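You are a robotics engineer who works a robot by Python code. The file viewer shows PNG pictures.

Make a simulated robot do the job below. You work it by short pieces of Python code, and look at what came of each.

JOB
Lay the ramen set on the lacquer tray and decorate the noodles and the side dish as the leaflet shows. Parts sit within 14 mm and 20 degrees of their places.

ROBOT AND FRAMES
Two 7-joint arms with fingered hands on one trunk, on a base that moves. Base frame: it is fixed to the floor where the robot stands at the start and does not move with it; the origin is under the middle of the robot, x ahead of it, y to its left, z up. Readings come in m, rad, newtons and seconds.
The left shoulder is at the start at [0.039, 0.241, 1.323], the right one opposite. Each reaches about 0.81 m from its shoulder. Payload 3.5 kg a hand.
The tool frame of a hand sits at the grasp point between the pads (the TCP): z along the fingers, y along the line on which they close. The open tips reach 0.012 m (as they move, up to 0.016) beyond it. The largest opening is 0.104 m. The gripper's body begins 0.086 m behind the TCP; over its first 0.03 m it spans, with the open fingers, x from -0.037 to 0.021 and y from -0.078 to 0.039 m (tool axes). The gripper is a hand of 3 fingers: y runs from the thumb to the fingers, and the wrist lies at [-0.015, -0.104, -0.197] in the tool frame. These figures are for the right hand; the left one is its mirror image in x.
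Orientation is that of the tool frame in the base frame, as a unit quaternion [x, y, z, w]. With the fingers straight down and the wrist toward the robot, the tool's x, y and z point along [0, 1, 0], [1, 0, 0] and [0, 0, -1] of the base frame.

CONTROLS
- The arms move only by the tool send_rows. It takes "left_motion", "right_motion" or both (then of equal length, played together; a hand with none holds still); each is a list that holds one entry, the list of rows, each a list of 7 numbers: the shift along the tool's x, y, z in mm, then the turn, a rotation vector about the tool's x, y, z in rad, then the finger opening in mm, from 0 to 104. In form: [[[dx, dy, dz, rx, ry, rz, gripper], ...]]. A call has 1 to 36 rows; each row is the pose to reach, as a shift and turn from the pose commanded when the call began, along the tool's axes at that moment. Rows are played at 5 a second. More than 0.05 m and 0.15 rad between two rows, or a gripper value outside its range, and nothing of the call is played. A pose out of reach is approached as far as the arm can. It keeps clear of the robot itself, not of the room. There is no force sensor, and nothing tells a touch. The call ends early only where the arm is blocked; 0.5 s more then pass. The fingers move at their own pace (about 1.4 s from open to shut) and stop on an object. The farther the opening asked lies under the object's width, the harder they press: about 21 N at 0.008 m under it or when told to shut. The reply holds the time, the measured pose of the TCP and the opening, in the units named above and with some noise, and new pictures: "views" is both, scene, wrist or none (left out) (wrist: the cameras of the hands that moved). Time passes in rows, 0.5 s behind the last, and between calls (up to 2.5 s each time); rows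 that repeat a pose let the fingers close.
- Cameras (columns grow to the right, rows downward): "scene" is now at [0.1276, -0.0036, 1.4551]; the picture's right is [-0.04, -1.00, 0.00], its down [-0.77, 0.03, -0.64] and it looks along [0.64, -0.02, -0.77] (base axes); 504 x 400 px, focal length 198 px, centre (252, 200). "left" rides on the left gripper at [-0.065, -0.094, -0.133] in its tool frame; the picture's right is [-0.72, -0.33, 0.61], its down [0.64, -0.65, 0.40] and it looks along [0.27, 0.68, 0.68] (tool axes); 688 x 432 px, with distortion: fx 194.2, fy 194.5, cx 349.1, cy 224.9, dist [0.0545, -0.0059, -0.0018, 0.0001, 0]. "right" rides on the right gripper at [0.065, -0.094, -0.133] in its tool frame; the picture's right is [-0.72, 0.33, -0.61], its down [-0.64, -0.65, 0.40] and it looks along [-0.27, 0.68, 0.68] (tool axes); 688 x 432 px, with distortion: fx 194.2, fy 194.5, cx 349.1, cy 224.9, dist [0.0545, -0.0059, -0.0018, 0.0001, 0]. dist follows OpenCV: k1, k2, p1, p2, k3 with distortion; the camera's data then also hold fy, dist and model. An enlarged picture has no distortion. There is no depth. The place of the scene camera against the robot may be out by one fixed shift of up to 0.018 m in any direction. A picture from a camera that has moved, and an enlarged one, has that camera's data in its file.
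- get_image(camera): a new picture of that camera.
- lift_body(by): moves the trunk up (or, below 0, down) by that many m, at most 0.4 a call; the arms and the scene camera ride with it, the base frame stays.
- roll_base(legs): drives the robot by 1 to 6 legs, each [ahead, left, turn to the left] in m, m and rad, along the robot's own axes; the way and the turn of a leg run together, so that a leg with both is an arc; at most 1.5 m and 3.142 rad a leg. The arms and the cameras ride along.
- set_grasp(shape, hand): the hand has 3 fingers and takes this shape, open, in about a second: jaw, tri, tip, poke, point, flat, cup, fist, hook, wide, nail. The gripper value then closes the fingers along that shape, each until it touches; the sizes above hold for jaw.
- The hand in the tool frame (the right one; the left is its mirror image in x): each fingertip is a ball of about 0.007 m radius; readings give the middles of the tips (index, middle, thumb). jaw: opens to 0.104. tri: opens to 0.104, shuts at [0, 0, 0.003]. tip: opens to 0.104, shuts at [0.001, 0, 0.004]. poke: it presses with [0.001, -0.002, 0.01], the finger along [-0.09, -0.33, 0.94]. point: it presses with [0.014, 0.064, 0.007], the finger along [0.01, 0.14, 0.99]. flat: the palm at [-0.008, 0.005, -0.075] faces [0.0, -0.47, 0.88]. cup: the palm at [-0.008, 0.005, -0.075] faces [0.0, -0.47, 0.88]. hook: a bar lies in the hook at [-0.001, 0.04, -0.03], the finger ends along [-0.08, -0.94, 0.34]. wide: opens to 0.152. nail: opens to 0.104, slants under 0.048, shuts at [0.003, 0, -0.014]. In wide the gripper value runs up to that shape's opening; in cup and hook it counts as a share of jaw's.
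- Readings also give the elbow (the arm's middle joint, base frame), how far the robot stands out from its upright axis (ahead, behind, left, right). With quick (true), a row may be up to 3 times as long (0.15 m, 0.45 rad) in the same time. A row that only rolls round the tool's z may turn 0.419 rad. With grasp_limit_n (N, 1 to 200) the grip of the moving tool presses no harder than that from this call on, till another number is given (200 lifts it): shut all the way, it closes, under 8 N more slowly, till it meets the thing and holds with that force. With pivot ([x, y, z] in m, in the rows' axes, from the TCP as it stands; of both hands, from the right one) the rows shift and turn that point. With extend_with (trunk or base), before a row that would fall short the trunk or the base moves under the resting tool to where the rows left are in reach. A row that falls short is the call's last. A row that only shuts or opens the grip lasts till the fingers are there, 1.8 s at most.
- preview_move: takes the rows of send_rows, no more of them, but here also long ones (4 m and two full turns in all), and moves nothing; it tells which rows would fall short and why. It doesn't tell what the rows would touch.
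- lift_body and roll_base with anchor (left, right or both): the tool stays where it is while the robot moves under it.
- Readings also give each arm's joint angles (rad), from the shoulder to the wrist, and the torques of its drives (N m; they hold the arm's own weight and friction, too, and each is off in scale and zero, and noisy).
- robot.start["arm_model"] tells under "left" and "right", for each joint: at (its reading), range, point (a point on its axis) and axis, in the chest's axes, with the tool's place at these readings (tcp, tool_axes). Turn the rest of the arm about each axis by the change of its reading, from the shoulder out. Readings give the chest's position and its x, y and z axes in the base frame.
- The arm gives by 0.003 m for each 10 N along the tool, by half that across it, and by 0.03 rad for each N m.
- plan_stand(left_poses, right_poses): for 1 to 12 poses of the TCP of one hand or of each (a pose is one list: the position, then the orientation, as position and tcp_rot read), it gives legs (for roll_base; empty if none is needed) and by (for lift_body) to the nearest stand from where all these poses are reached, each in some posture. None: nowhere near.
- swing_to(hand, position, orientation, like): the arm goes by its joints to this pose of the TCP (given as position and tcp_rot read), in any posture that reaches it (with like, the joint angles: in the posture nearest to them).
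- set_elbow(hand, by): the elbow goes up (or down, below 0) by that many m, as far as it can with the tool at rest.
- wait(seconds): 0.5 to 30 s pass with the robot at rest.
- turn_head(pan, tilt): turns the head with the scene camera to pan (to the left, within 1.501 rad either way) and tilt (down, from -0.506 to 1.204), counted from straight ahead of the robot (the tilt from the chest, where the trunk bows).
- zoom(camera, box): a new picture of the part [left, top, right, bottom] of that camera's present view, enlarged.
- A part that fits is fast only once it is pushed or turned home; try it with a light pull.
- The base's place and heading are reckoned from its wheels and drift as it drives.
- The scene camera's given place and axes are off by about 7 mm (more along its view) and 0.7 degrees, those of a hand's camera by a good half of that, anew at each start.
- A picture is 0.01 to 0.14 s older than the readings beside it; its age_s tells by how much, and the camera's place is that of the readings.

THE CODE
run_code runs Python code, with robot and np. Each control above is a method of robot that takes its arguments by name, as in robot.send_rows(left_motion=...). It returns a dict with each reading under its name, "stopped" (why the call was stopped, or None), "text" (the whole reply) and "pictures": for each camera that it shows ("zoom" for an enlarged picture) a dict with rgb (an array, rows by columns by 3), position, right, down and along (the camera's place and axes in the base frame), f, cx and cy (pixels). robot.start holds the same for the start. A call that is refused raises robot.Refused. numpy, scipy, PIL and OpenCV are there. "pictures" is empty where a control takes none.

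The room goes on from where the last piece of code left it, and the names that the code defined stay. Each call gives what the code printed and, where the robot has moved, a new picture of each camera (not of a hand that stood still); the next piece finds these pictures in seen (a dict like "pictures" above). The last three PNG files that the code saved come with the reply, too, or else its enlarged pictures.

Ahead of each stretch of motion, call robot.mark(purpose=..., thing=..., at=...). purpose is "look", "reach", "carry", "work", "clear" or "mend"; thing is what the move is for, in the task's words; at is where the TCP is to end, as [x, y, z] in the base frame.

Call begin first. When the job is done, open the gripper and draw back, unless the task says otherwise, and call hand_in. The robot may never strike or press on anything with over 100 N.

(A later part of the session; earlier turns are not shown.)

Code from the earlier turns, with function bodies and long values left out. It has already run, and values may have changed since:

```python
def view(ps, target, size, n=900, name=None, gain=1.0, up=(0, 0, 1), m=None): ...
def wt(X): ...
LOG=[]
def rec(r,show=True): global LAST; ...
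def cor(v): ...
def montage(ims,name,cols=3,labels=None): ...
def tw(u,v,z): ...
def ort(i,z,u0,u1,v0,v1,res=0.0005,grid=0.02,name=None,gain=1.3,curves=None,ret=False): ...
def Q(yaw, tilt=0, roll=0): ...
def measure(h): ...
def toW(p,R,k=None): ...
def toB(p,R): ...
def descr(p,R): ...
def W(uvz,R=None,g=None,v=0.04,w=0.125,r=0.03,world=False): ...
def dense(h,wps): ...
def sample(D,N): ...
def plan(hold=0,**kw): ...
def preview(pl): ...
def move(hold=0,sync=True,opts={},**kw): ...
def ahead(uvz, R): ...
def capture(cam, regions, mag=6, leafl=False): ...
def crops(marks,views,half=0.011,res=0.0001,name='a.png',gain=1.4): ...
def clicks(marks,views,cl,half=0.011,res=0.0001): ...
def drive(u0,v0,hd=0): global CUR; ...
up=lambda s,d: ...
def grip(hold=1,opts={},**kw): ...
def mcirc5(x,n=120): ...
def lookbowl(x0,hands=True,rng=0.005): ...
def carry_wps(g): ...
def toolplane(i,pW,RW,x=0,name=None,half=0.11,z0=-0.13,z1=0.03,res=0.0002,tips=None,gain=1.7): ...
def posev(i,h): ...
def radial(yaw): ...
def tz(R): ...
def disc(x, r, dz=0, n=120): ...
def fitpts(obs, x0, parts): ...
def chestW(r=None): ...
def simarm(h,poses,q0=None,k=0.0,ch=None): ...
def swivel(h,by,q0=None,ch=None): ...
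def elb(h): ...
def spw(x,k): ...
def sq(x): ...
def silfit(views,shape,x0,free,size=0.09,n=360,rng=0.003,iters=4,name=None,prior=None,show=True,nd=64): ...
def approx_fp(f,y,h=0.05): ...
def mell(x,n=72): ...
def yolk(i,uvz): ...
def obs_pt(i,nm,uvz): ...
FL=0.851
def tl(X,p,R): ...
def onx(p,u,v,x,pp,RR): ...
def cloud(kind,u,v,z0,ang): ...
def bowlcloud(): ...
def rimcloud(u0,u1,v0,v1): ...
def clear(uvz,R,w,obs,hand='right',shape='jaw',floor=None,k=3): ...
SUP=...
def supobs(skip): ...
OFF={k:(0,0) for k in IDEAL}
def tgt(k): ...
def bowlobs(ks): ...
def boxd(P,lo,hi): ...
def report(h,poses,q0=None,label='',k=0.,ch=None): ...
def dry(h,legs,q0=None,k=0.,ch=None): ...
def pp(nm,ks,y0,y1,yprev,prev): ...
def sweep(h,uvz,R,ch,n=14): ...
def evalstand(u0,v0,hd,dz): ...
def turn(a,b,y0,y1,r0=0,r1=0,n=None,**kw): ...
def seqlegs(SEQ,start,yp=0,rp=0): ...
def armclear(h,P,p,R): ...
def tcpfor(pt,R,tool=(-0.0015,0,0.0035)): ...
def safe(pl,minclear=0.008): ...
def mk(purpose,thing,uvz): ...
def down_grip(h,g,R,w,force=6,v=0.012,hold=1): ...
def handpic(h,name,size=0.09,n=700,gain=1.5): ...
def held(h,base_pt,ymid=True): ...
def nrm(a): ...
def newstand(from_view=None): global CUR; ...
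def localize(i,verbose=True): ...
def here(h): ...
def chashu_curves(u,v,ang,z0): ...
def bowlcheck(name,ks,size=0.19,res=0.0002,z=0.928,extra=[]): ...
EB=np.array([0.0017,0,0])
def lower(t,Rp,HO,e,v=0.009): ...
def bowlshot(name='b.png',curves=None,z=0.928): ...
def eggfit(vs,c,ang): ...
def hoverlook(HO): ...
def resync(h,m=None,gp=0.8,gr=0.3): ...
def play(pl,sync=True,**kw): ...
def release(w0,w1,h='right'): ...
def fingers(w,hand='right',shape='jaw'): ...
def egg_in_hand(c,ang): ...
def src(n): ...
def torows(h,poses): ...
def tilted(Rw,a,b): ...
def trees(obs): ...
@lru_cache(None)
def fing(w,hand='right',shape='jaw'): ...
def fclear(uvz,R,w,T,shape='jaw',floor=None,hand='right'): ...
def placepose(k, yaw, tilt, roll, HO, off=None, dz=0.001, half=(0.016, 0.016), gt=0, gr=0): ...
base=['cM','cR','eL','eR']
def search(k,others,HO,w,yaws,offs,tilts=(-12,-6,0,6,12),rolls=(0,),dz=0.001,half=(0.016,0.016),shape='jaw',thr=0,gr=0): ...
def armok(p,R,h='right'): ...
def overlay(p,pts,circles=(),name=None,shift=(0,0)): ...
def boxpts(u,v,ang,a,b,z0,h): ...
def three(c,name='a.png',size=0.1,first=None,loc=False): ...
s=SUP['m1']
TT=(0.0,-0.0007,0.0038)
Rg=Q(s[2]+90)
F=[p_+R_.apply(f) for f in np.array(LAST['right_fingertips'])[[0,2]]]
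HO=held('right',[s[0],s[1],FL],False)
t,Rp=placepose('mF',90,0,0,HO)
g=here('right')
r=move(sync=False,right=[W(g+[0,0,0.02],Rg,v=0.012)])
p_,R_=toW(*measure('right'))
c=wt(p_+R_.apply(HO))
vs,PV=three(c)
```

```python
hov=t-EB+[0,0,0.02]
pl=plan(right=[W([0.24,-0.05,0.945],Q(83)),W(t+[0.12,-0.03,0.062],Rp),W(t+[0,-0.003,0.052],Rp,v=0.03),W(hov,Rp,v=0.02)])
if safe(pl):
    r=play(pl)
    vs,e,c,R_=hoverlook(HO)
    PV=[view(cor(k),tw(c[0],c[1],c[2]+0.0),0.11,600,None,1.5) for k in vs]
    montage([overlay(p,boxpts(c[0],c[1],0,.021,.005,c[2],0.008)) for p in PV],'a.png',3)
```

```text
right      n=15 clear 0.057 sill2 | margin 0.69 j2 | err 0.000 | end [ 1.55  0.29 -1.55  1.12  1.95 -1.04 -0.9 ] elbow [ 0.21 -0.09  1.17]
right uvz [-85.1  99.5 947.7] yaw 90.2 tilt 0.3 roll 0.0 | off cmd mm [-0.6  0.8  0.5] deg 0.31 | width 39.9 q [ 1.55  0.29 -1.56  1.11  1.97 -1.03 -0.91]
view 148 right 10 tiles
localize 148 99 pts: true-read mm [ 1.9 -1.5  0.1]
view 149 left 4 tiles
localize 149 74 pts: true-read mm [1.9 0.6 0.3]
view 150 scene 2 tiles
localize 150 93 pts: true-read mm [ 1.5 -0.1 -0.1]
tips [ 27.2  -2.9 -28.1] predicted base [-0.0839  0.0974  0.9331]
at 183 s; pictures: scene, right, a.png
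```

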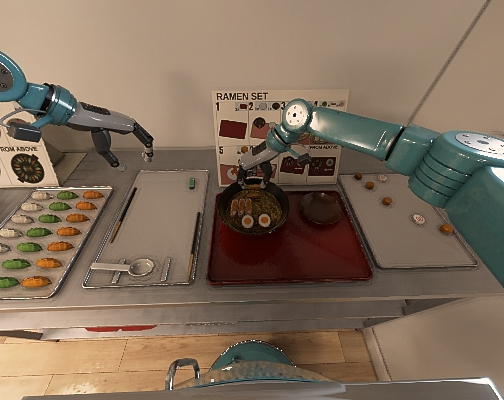

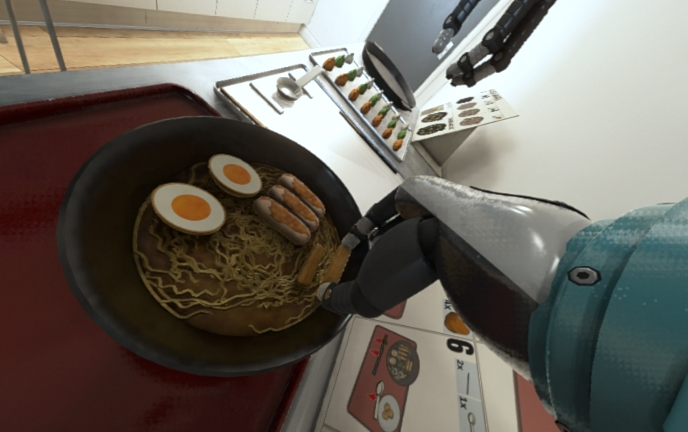

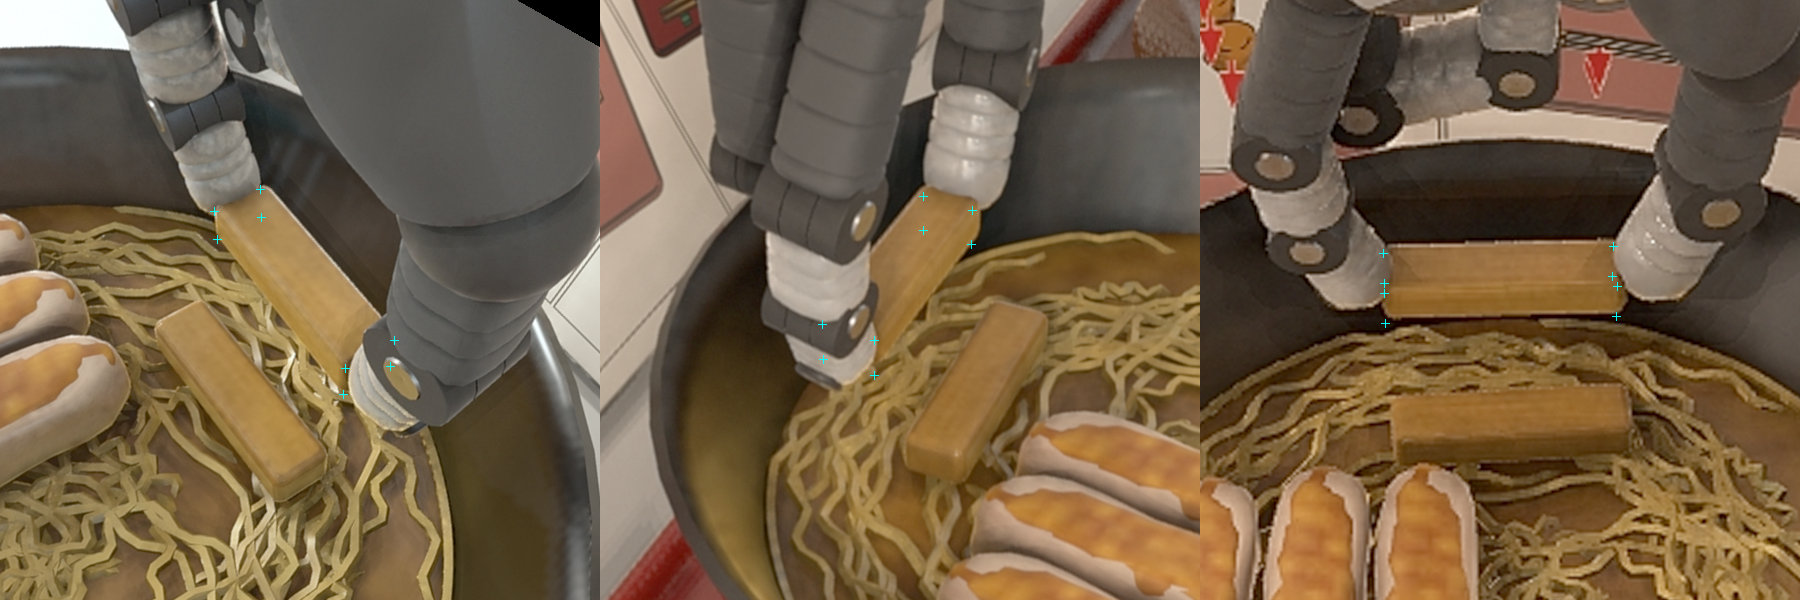

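```python
i,c,tc,R_=lower(t+[0.0003,-0.0003,0.0],Rp,HO,e); print(np.round(LAST['right_joint torques'],2),np.round(LOG[-2]['right_joint torques'],2))
print(fclear(tc,R_,48,trees(bowlobs(base+['mN'])),'tip'))
three(c,first=i,size=0.12)
HN=(0.0004,-0.0005,0.0155); base=['cM','cR','eL','eR','mN','mF']
for k,oth,yaws,sg in [('nB',[],(-103,-95,-88),1),('nA',['nB'],(110,118,126),-1)]:
    if k=='nA': OFF['nB']=(-4,0)
    T=trees(bowlobs(base+oth))
    for yaw in yaws:
        for tl in (0,5,10):
            print(k,yaw,sg*tl,[(o,fclear(*placepose(k,yaw,sg*tl,0,HN,(o,0),0.0015),36,T,'tip')) for o in (-3,-5,-7)])
        print('   arm',armok(*placepose(k,yaw,sg*10,0,HN,(-4,0))))
OFF['nB']=(0,0)
```

```text
right uvz [-84.2  98.7 927. ] yaw 90.2 tilt -0.2 roll -0.1 | off cmd mm [ 0.1 -0.7 -0.2] deg 0.29 | width 37.5 q [ 1.51  0.28 -1.57  1.08  1.95 -1.02 -0.94]
view 151 right 11 tiles
localize 151 88 pts: true-read mm [ 1.7 -0.3  0.5]
tcp [-0.1  0.1  0.3] piece base at [-83.1  97.8 912.8] tips [ 27.2  -2.9 -28.1]
[14.11  0.54  5.49  0.9   0.42  0.44  0.08] [14.26  0.57  5.72  0.66  0.42  0.45  0.05]
(4.1, 't-wall')
view 152 left 1 tiles
view 153 scene 1 tiles
nB -103 0 [(-3, (-5.5, 'i-wall')), (-5, (-3.8, 'i-wall')), (-7, (-2.1, 'i-wall'))]
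nB -103 5 [(-3, (-1.6, 'i-wall')), (-5, (0.0, 'i-wall')), (-7, (1.8, 'i-wall'))]
nB -103 10 [(-3, (1.7, 'i-wall')), (-5, (3.4, 'i-wall')), (-7, (5.1, 'i-wall'))]
   arm (np.float64(0.044), np.float64(0.1), np.float64(1.22))
nB -95 0 [(-3, (-5.1, 'i-wall')), (-5, (-3.3, 'i-wall')), (-7, (-1.6, 'i-wall'))]
nB -95 5 [(-3, (-1.2, 'i-wall')), (-5, (0.5, 'i-wall')), (-7, (2.2, 'i-wall'))]
nB -95 10 [(-3, (2.1, 'i-wall')), (-5, (3.8, 'i-wall')), (-7, (5.5, 'i-wall'))]
   arm (np.float64(0.044), np.float64(0.14), np.float64(1.23))
nB -88 0 [(-3, (-4.4, 'i-wall')), (-5, (-2.6, 'i-wall')), (-7, (-0.9, 'i-wall'))]
nB -88 5 [(-3, (-0.5, 'i-wall')), (-5, (1.2, 'i-wall')), (-7, (2.9, 'i-wall'))]
nB -88 10 [(-3, (2.6, 'i-wall')), (-5, (3.9, 't-eR')), (-7, (4.4, 't-eR'))]
   arm (np.float64(0.044), np.float64(0.16), np.float64(1.24))
nA 110 0 [(-3, (-5.4, 't-wall')), (-5, (-3.7, 't-wall')), (-7, (-2.2, 't-wall'))]
nA 110 -5 [(-3, (-1.1, 't-wall')), (-5, (0.6, 't-wall')), (-7, (2.3, 't-wall'))]
nA 110 -10 [(-3, (1.7, 't-wall')), (-5, (3.3, 't-wall')), (-7, (5.0, 't-wall'))]
   arm (np.float64(0.054), np.float64(0.6), np.float64(1.13))
nA 118 0 [(-3, (-5.2, 't-wall')), (-5, (-3.5, 't-wall')), (-7, (-2.1, 't-wall'))]
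nA 118 -5 [(-3, (-0.8, 't-wall')), (-5, (0.7, 't-wall')), (-7, (2.4, 't-wall'))]
nA 118 -10 [(-3, (1.9, 't-wall')), (-5, (3.5, 't-wall')), (-7, (5.1, 't-wall'))]
   arm (np.float64(0.054), np.float64(0.56), np.float64(1.14))
nA 126 0 [(-3, (-4.6, 't-wall')), (-5, (-3.0, 't-wall')), (-7, (-1.6, 't-wall'))]
nA 126 -5 [(-3, (-0.3, 't-wall')), (-5, (1.3, 't-wall')), (-7, (2.9, 't-wall'))]
nA 126 -10 [(-3, (2.3, 't-wall')), (-5, (3.9, 't-wall')), (-7, (5.5, 't-wall'))]
   arm (np.float64(0.054), np.float64(0.53), np.float64(1.15))
at 184 s; pictures: scene, right, a.png
```

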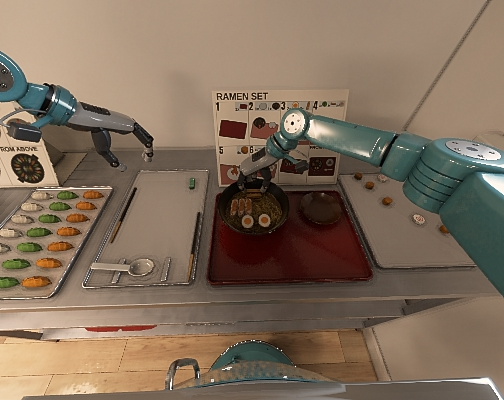

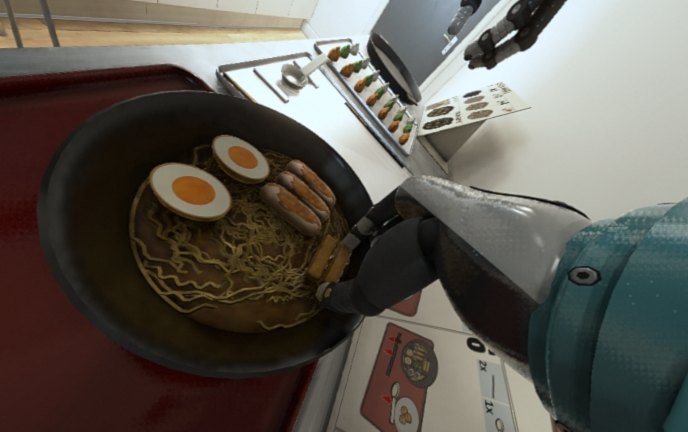

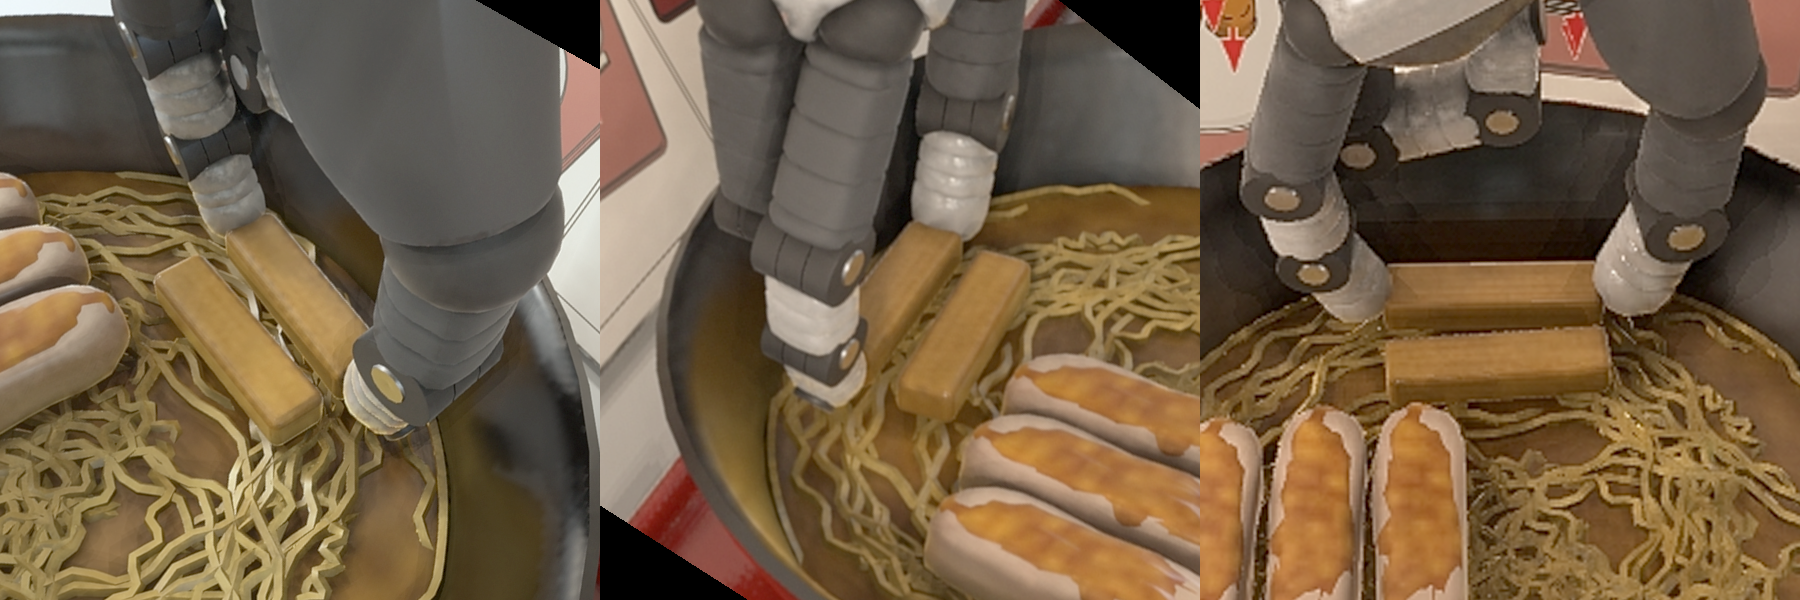

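```python
SUP.pop('m1',None); s=SUP['n1']; Rg=Q(-30); g=tcpfor([s[0],s[1],FL],Rg,HN); hov=g+[0,0,0.028]
mk('clear','second bamboo shoot',here('right')+[0,0,0.05]); release(41,48)
p0=here('right')
pl=plan(right=[W(p0+[0,-0.002,0.02],v=0.015),W(p0+[0.003,-0.008,0.055],v=0.025),W([0.14,0.05,0.99],Q(35),44),W(hov+[-0.03,0,0.045],Q(-27),44),W(hov,Rg,44,v=0.025)])
if safe(pl):
    mk('reach','first fish cake',g); r=play(pl); print(np.array(r['right_fingertips'])*1000)
    reg=[(s[0]-.04,s[0]+.04,s[1]-.04,s[1]+.04,0.86)]
    iR=capture('right',reg,mag=4); iL=capture('left',reg,mag=6); iS=capture('scene',reg)
    montage([ort(k,0.8615,s[0]-.04,s[0]+.04,s[1]-.04,s[1]+.04,res=0.00014,grid=0.01) for k in (iR,iL,iS) if k is not None],'a.png',3)
    bowlshot('b.png',z=0.9195)
```

```text
right uvz [-84.1  98.8 927.1] yaw 90.2 tilt -0.2 roll -0.1 | off cmd mm [ 0.2 -0.6 -0. ] deg 0.28 | width 48.4 q [ 1.51  0.28 -1.57  1.08  1.95 -1.02 -0.94]
[ 31.1  -4.1 -33.7]
right      n=23 clear 0.054 bowl8 | margin 0.49 j4 | err 0.000 | end [ 1.6   1.44 -1.87  1.76  0.82 -0.85  1.23] elbow [ 0.44 -0.32  1.2 ]
right uvz [423.3  27.6 897.9] yaw -30.2 tilt -0.1 roll 0.0 | off cmd mm [1.2 0.4 3.4] deg 0.19 | width 44.9 q [ 1.5   1.44 -1.76  1.76  0.83 -0.86  1.21]
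[[  0.2  29.5   3.5]
 [ -7.1  -3.2 -48.5]
 [ -0.3 -30.8   2.6]]
view 154 right 2 tiles
view 155 left 1 tiles
view 156 scene 1 tiles
view 157 scene 4 tiles
view 158 left 6 tiles
localize 157 89 pts: true-read mm [ 1.4 -0.1 -0.1]
localize 158 69 pts: true-read mm [1.8 0.7 0.4]
at 190 s; pictures: scene, right, a.png, b.png
```

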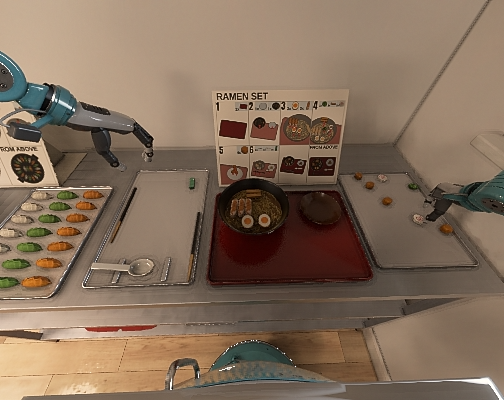

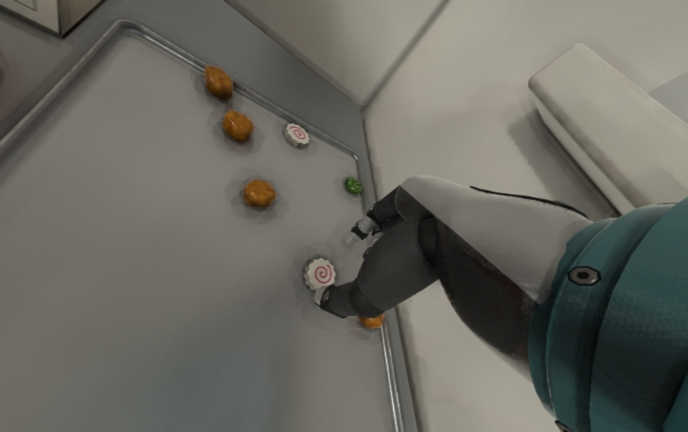

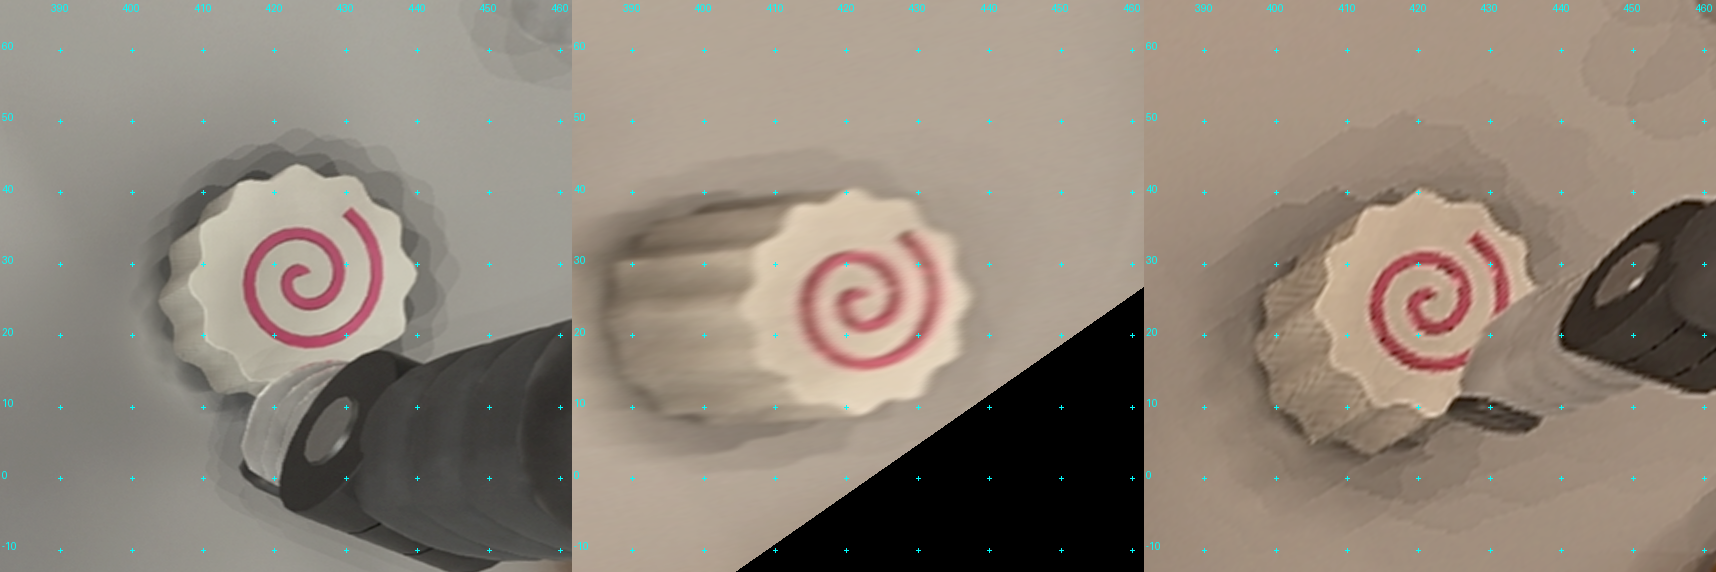

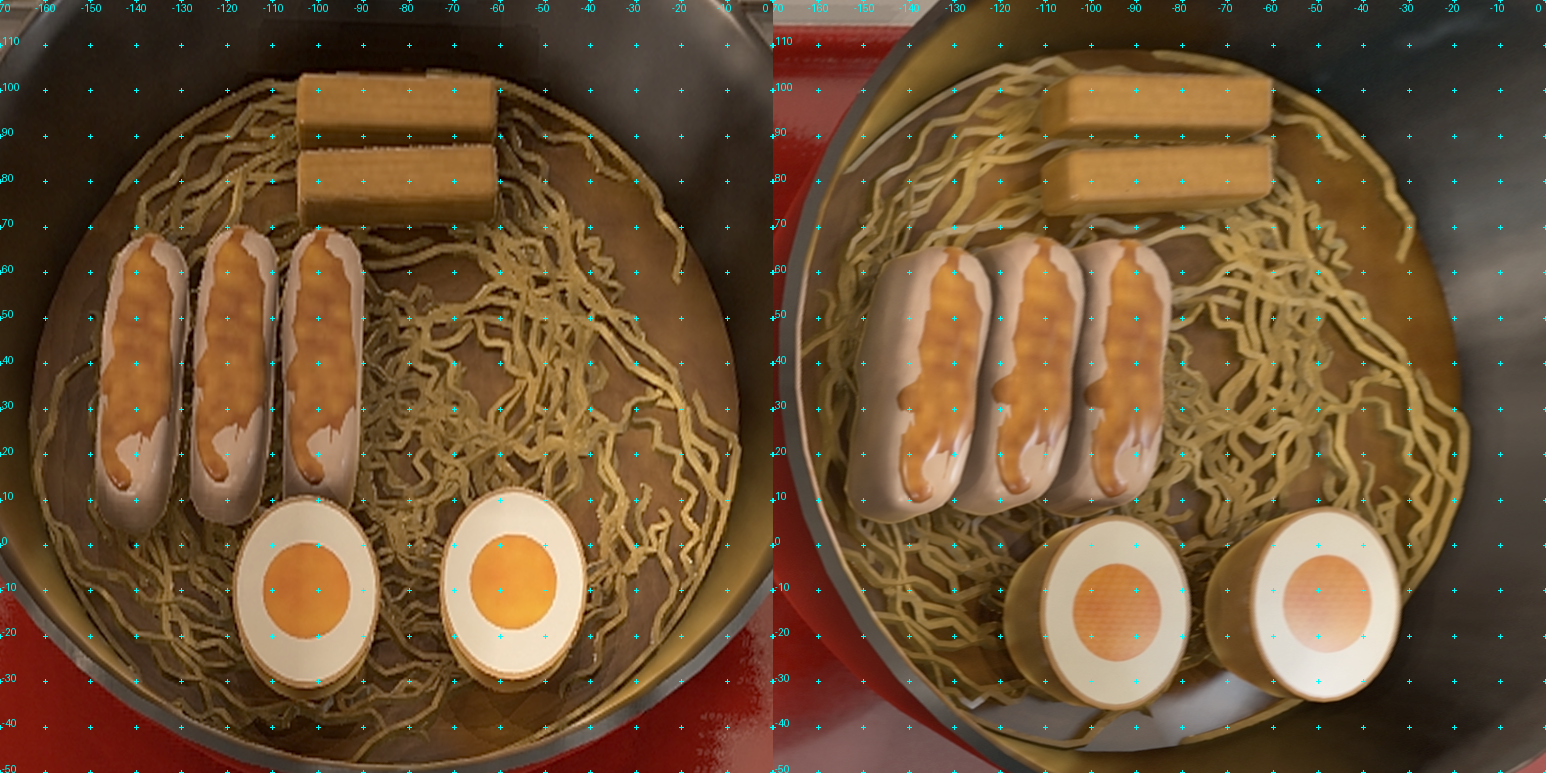

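```python
OFF['mF']=(2.2,-1.3); SUP['n1']=(0.4237,0.0278,55.6); s=SUP['n1']
Rg=Q(-42); g=tcpfor([s[0],s[1],FL],Rg,HN)
r=move(sync=False,right=[W(g+[0,0,0.014],Rg,42,v=0.011),W(g,Rg,42,v=0.009)])
print(np.array(r['right_fingertips'])*1000,np.round(LAST['right_joint torques'],2),np.round(LOG[-2]['right_joint torques'],2))
def pickview(s,outline,size=0.09):
    vs,PV=three([s[0],s[1],FL],size=size)
    p_,R_=toW(*measure('right')); F=[p_+R_.apply(f+[0,0,0.003]) for f in np.array(LAST['right_fingertips'])[[0,2]]]
    montage([overlay(p,outline+[tw(*wt(f)[:2],FL) for f in F],[(f,0.007) for f in F]) for p in PV],'a.png',3); return vs
def disc(u,v,z,r=0.016,a0=3,n=12): return [tw(u+r*np.cos(a),v+r*np.sin(a),z) for a in np.radians(a0+np.arange(n)*360/n)]
vs=pickview(s,disc(s[0],s[1],0.8615))
ort(vs[0],0.8615,s[0]-.04,s[0]+.04,s[1]-.04,s[1]+.04,res=0.00012,grid=0.01,name='b.png');
```

```text
right uvz [423.9  27.9 866.7] yaw -41.9 tilt 0.3 roll -0.2 | off cmd mm [-0.4  0.   0.2] deg 0.37 | width 41.9 q [ 1.53  1.36 -1.88  1.72  0.72 -0.95  1.52]
[[ -0.4  27.7   4.2]
 [ -7.6  -3.  -46.4]
 [  0.2 -29.3   3.2]] [ 5.8   2.18  4.87  0.4  -0.22  0.18  0.01] [ 6.19  2.04  5.99  0.24 -0.43  0.32  0.04]
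view 159 right 2 tiles
view 160 left 1 tiles
view 161 scene 1 tiles
at 192 s; pictures: scene, right, a.png, b.png
```

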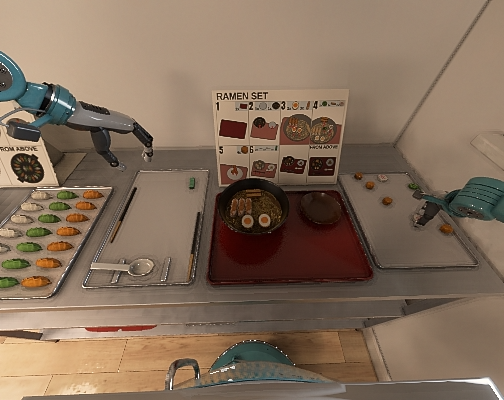

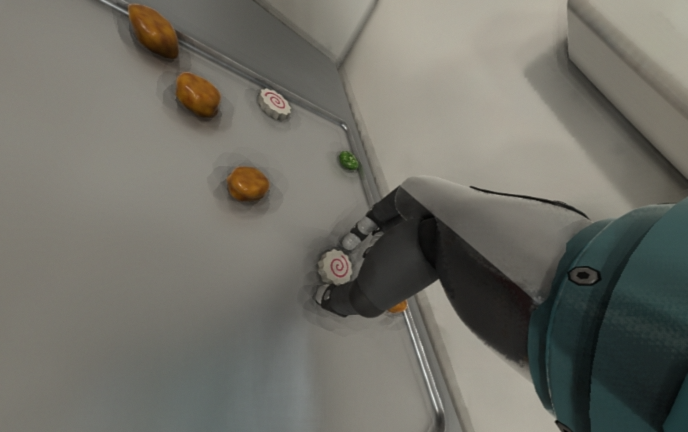

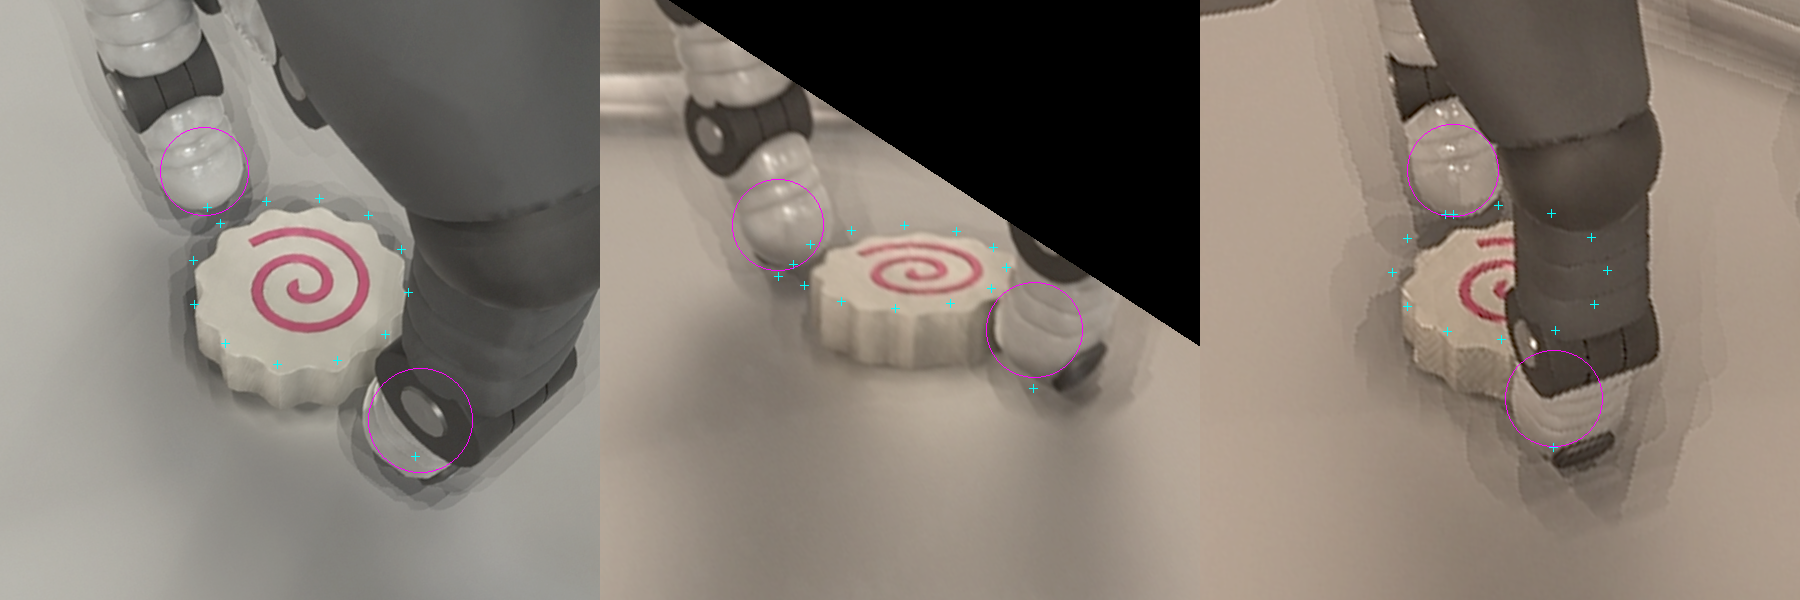

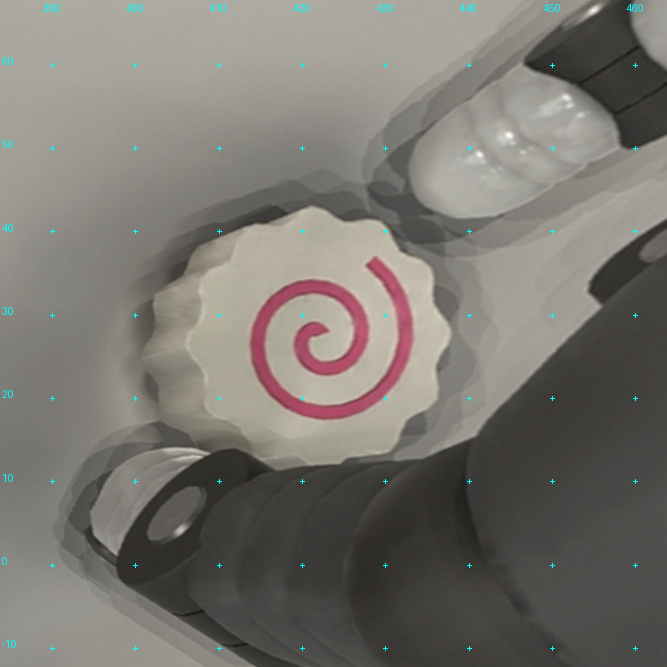

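```python
r=grip(1,opts=dict(grasp_limit_n=5),right=0); print(np.array(r['right_fingertips'])*1000)
vs=pickview(s,disc(0.4228,0.028,0.8615))
ort(vs[0],0.8615,s[0]-.04,s[0]+.04,s[1]-.04,s[1]+.04,res=0.00012,grid=0.01,name='b.png');
```

```text
right uvz [423.7  26.8 865.6] yaw -41.8 tilt 0.1 roll -0.0 | off cmd mm [-0.6 -1.1 -0.9] deg 0.25 | width 27.4 q [ 1.53  1.36 -1.88  1.72  0.72 -0.95  1.52]
[[ -0.4  19.9   4.3]
 [ -7.6  -3.  -46.4]
 [  0.4 -23.5   5. ]]
view 162 right 2 tiles
view 163 left 1 tiles
view 164 scene 1 tiles
at 192 s; pictures: scene, right, a.png, b.png
```

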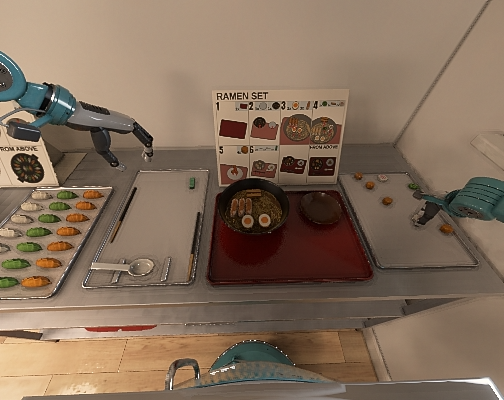

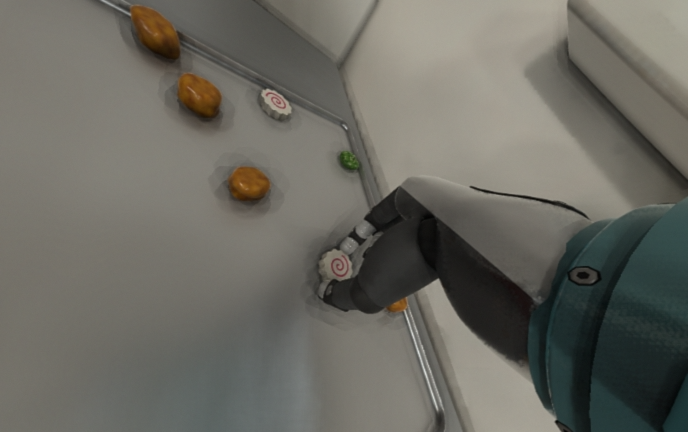

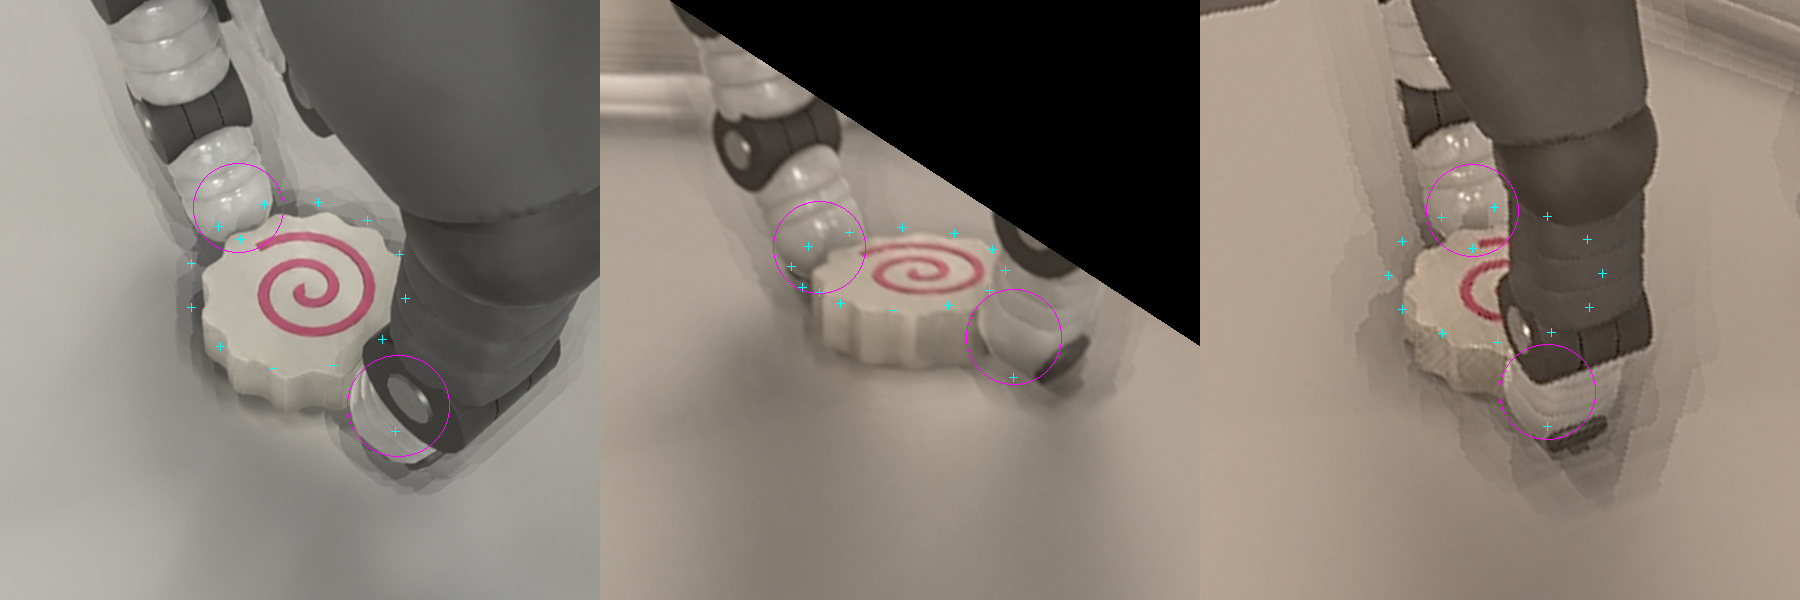

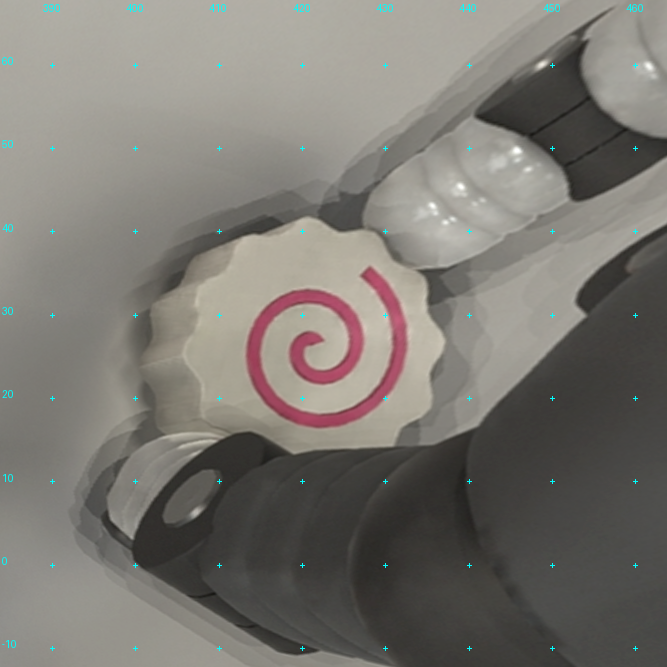

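```python
HO=held('right',[0.4215,0.026,FL-0.0005],False)
T=trees(bowlobs(base))
for o in [(-3,0),(-4,0),(-5,0)]:
    for tl in (10,12): print(o,tl,fclear(*placepose('nB',-91,tl,0,HO,o,0.0015),34,T,'tip'),fclear(*placepose('nB',-91,tl,0,HO,o,0.0015),29,T,'tip'))
OFF['nB']=(-4,0); t,Rp=placepose('nB',-91,11,0,HO,dz=0.0015); g=here('right'); hov=t-EB+[-0.002,0,0.02]
pl=plan(right=[W(g+[-0.002,0,0.035],Rg,v=0.015),W([0.28,0.02,0.97],Q(-55,3)),W(t+[0.07,0,0.065],Q(-85,10)),W(t+[-0.003,0,0.052],Rp,v=0.03),W(hov,Rp,v=0.02)])
if safe(pl):
    mk('carry','first fish cake',t); r=play(pl)
    vs,e,c,R_=hoverlook(HO)
    PV=[view(cor(k),tw(c[0],c[1],c[2]+0.0),0.11,600,None,1.5) for k in vs]
    def tdisc(c,R_,h=0.0105,r=0.016): return [tw(*c)+R_.apply([r*np.cos(a),r*np.sin(a),-h]) for a in np.radians(15+30*np.arange(12))]
    montage([overlay(p,tdisc(c,R_)) for p in PV],'a.png',3)
```

```text
held at [ 1.1 -2.1 15.1]
(-3, 0) 10 (1.5, 'i-wall') (3.5, 'i-wall')
(-3, 0) 12 (2.6, 'i-wall') (3.6, 't-eR')
(-4, 0) 10 (2.4, 'i-wall') (3.6, 't-eR')
(-4, 0) 12 (3.5, 'i-wall') (3.7, 't-eR')
(-5, 0) 10 (3.3, 'i-wall') (3.7, 't-eR')
(-5, 0) 12 (4.2, 't-eR') (3.7, 't-eR')
right      n=18 clear 0.058 sill4 | margin 0.00 j6 | err 0.021 | end [ 1.78 -0.2  -2.04  1.15  1.64 -1.98  2.86] elbow [ 0.06 -0.1   1.23]
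right uvz [-37.9  15.6 948.8] yaw -91.0 tilt 11.2 roll 0.3 | off cmd mm [-0.  -1.4 -2.5] deg 0.32 | width 26.6 q [ 1.76 -0.19 -2.01  1.15  1.6  -2.    2.87]
view 165 right 8 tiles
localize 165 70 pts: true-read mm [ 0.2 -2.  -0.2]
view 166 left 6 tiles
localize 166 57 pts: true-read mm [1.7 0.5 0.3]
view 167 scene 2 tiles
localize 167 37 pts: true-read mm [ 1.2  0.  -0. ]
tips [ 18.6  -3.2 -23.5] predicted base [-0.0367  0.0148  0.9334]
at 196 s; pictures: scene, right, a.png
```

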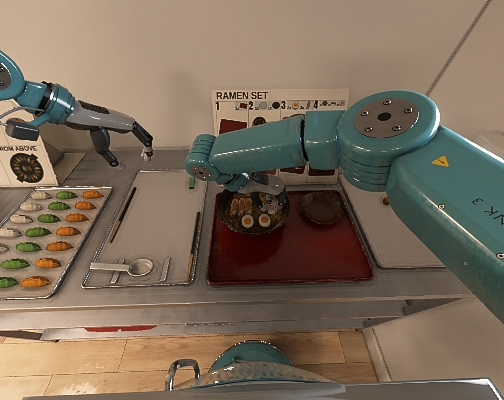

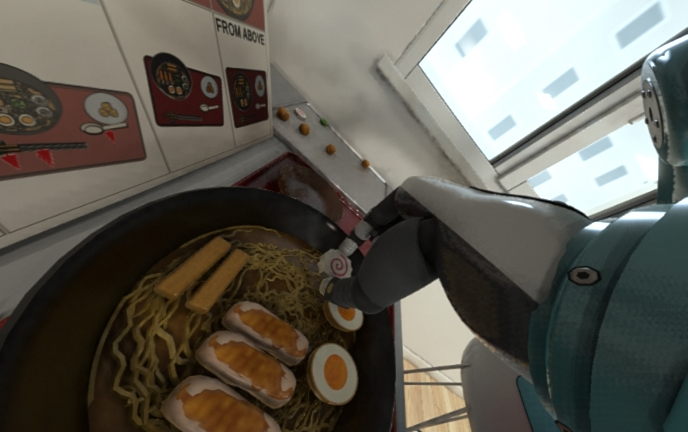

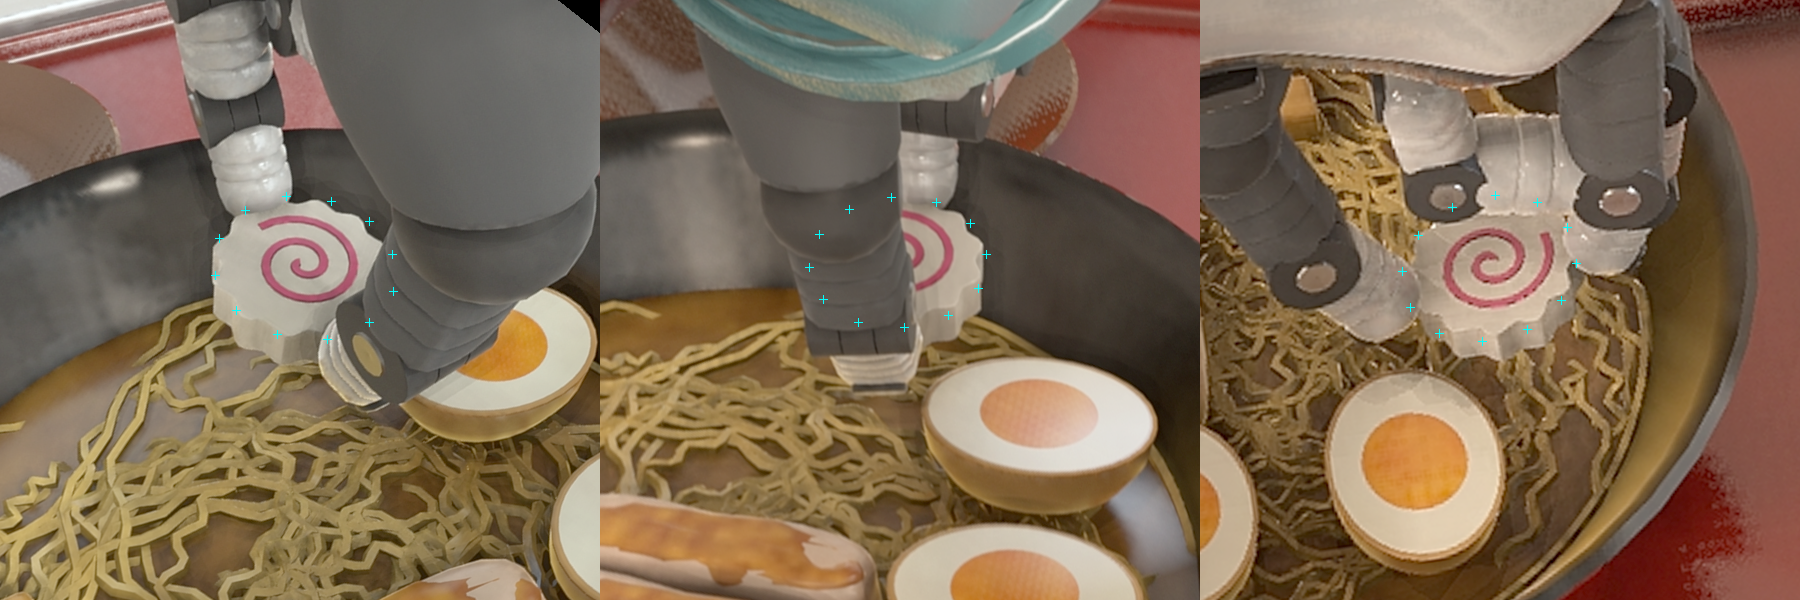

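```python
pl=plan(right=[W(t-EB-(e-EB)*[.7,.7,.5]+[0,0.0008,0],Rp,v=0.009)]); safe(pl)
i,c,tc,R_=lower(t+[0,0.0008,0.0003],Rp,HO,e); print(np.round(LAST['right_joint torques'],2),np.round(LOG[-2]['right_joint torques'],2))
print(fclear(tc,R_,34,T,'tip'),clear(tc,R_,34,bowlobs(base),shape='tip'))
three(c,first=i,size=0.11);
```

```text
right      n=4 clear 0.044 bowl8 | margin 0.01 j6 | err 0.000 | end [ 1.72 -0.2  -2.03  1.12  1.58 -1.97  2.85] elbow [ 0.06 -0.1   1.21]
right uvz [-36.2  18.6 930. ] yaw -91.0 tilt 11.3 roll 0.3 | off cmd mm [-1.4 -0.6 -1.7] deg 0.40 | width 26.6 q [ 1.69 -0.18 -2.    1.12  1.53 -2.    2.85]
view 168 right 8 tiles
localize 168 52 pts: true-read mm [ 1.7 -2.2  0.7]
tcp [-0.4 -1.4 -0.9] piece base at [-33.6  17.6 915.5] tips [ 18.6  -3.2 -23.5]
[12.56 -0.13  3.91 -1.18 -0.29 -0.56  0.  ] [12.78  1.05  4.08 -0.98 -0.23 -0.52  0.07]
(2.9, 'i-wall') [(3.6, 't-eR'), (5.4, 'i-wall'), (15.0, 't-cR')]
view 169 left 2 tiles
view 170 scene 1 tiles
at 198 s; pictures: scene, right, a.png
```

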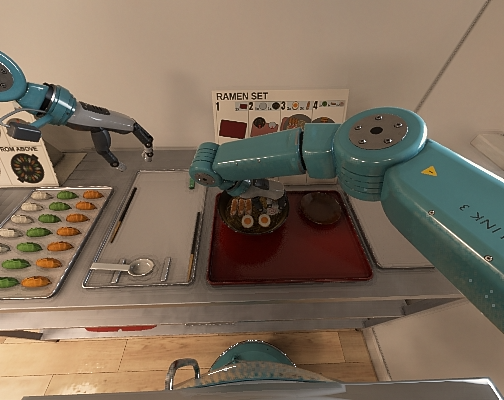

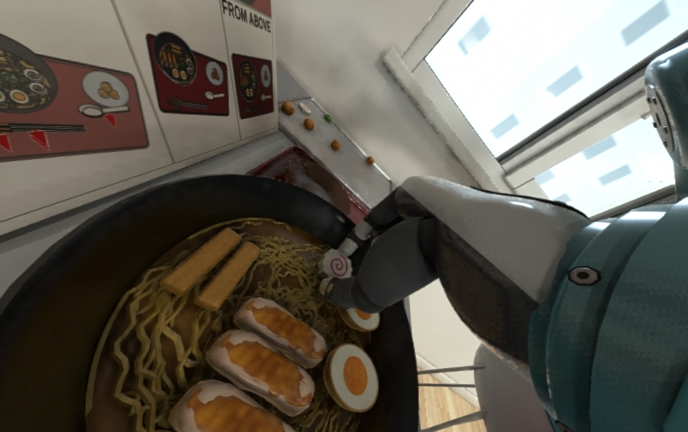

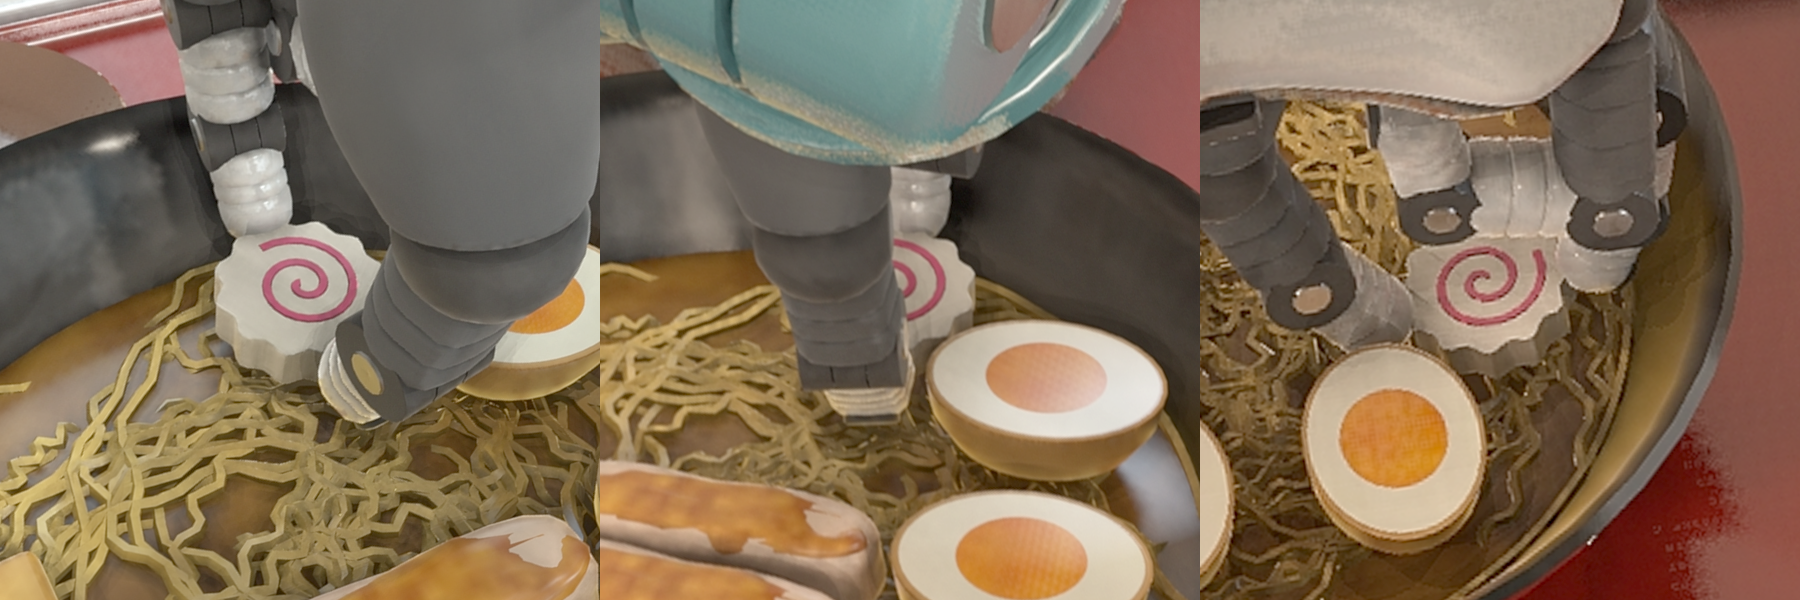

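```python
mk('clear','first fish cake',here('right')+[0,0,0.05]); release(28,35)
vs,PV=three(c,size=0.11)
```

```text
right uvz [-36.3  18.7 930.2] yaw -91.0 tilt 11.3 roll 0.3 | off cmd mm [-1.5 -0.5 -1.4] deg 0.41 | width 35.4 q [ 1.69 -0.18 -2.    1.12  1.53 -2.    2.85]
[ 25.2  -4.3 -25.9]
view 171 right 2 tiles
view 172 left 2 tiles
view 173 scene 1 tiles
at 199 s; pictures: scene, right, a.png
```

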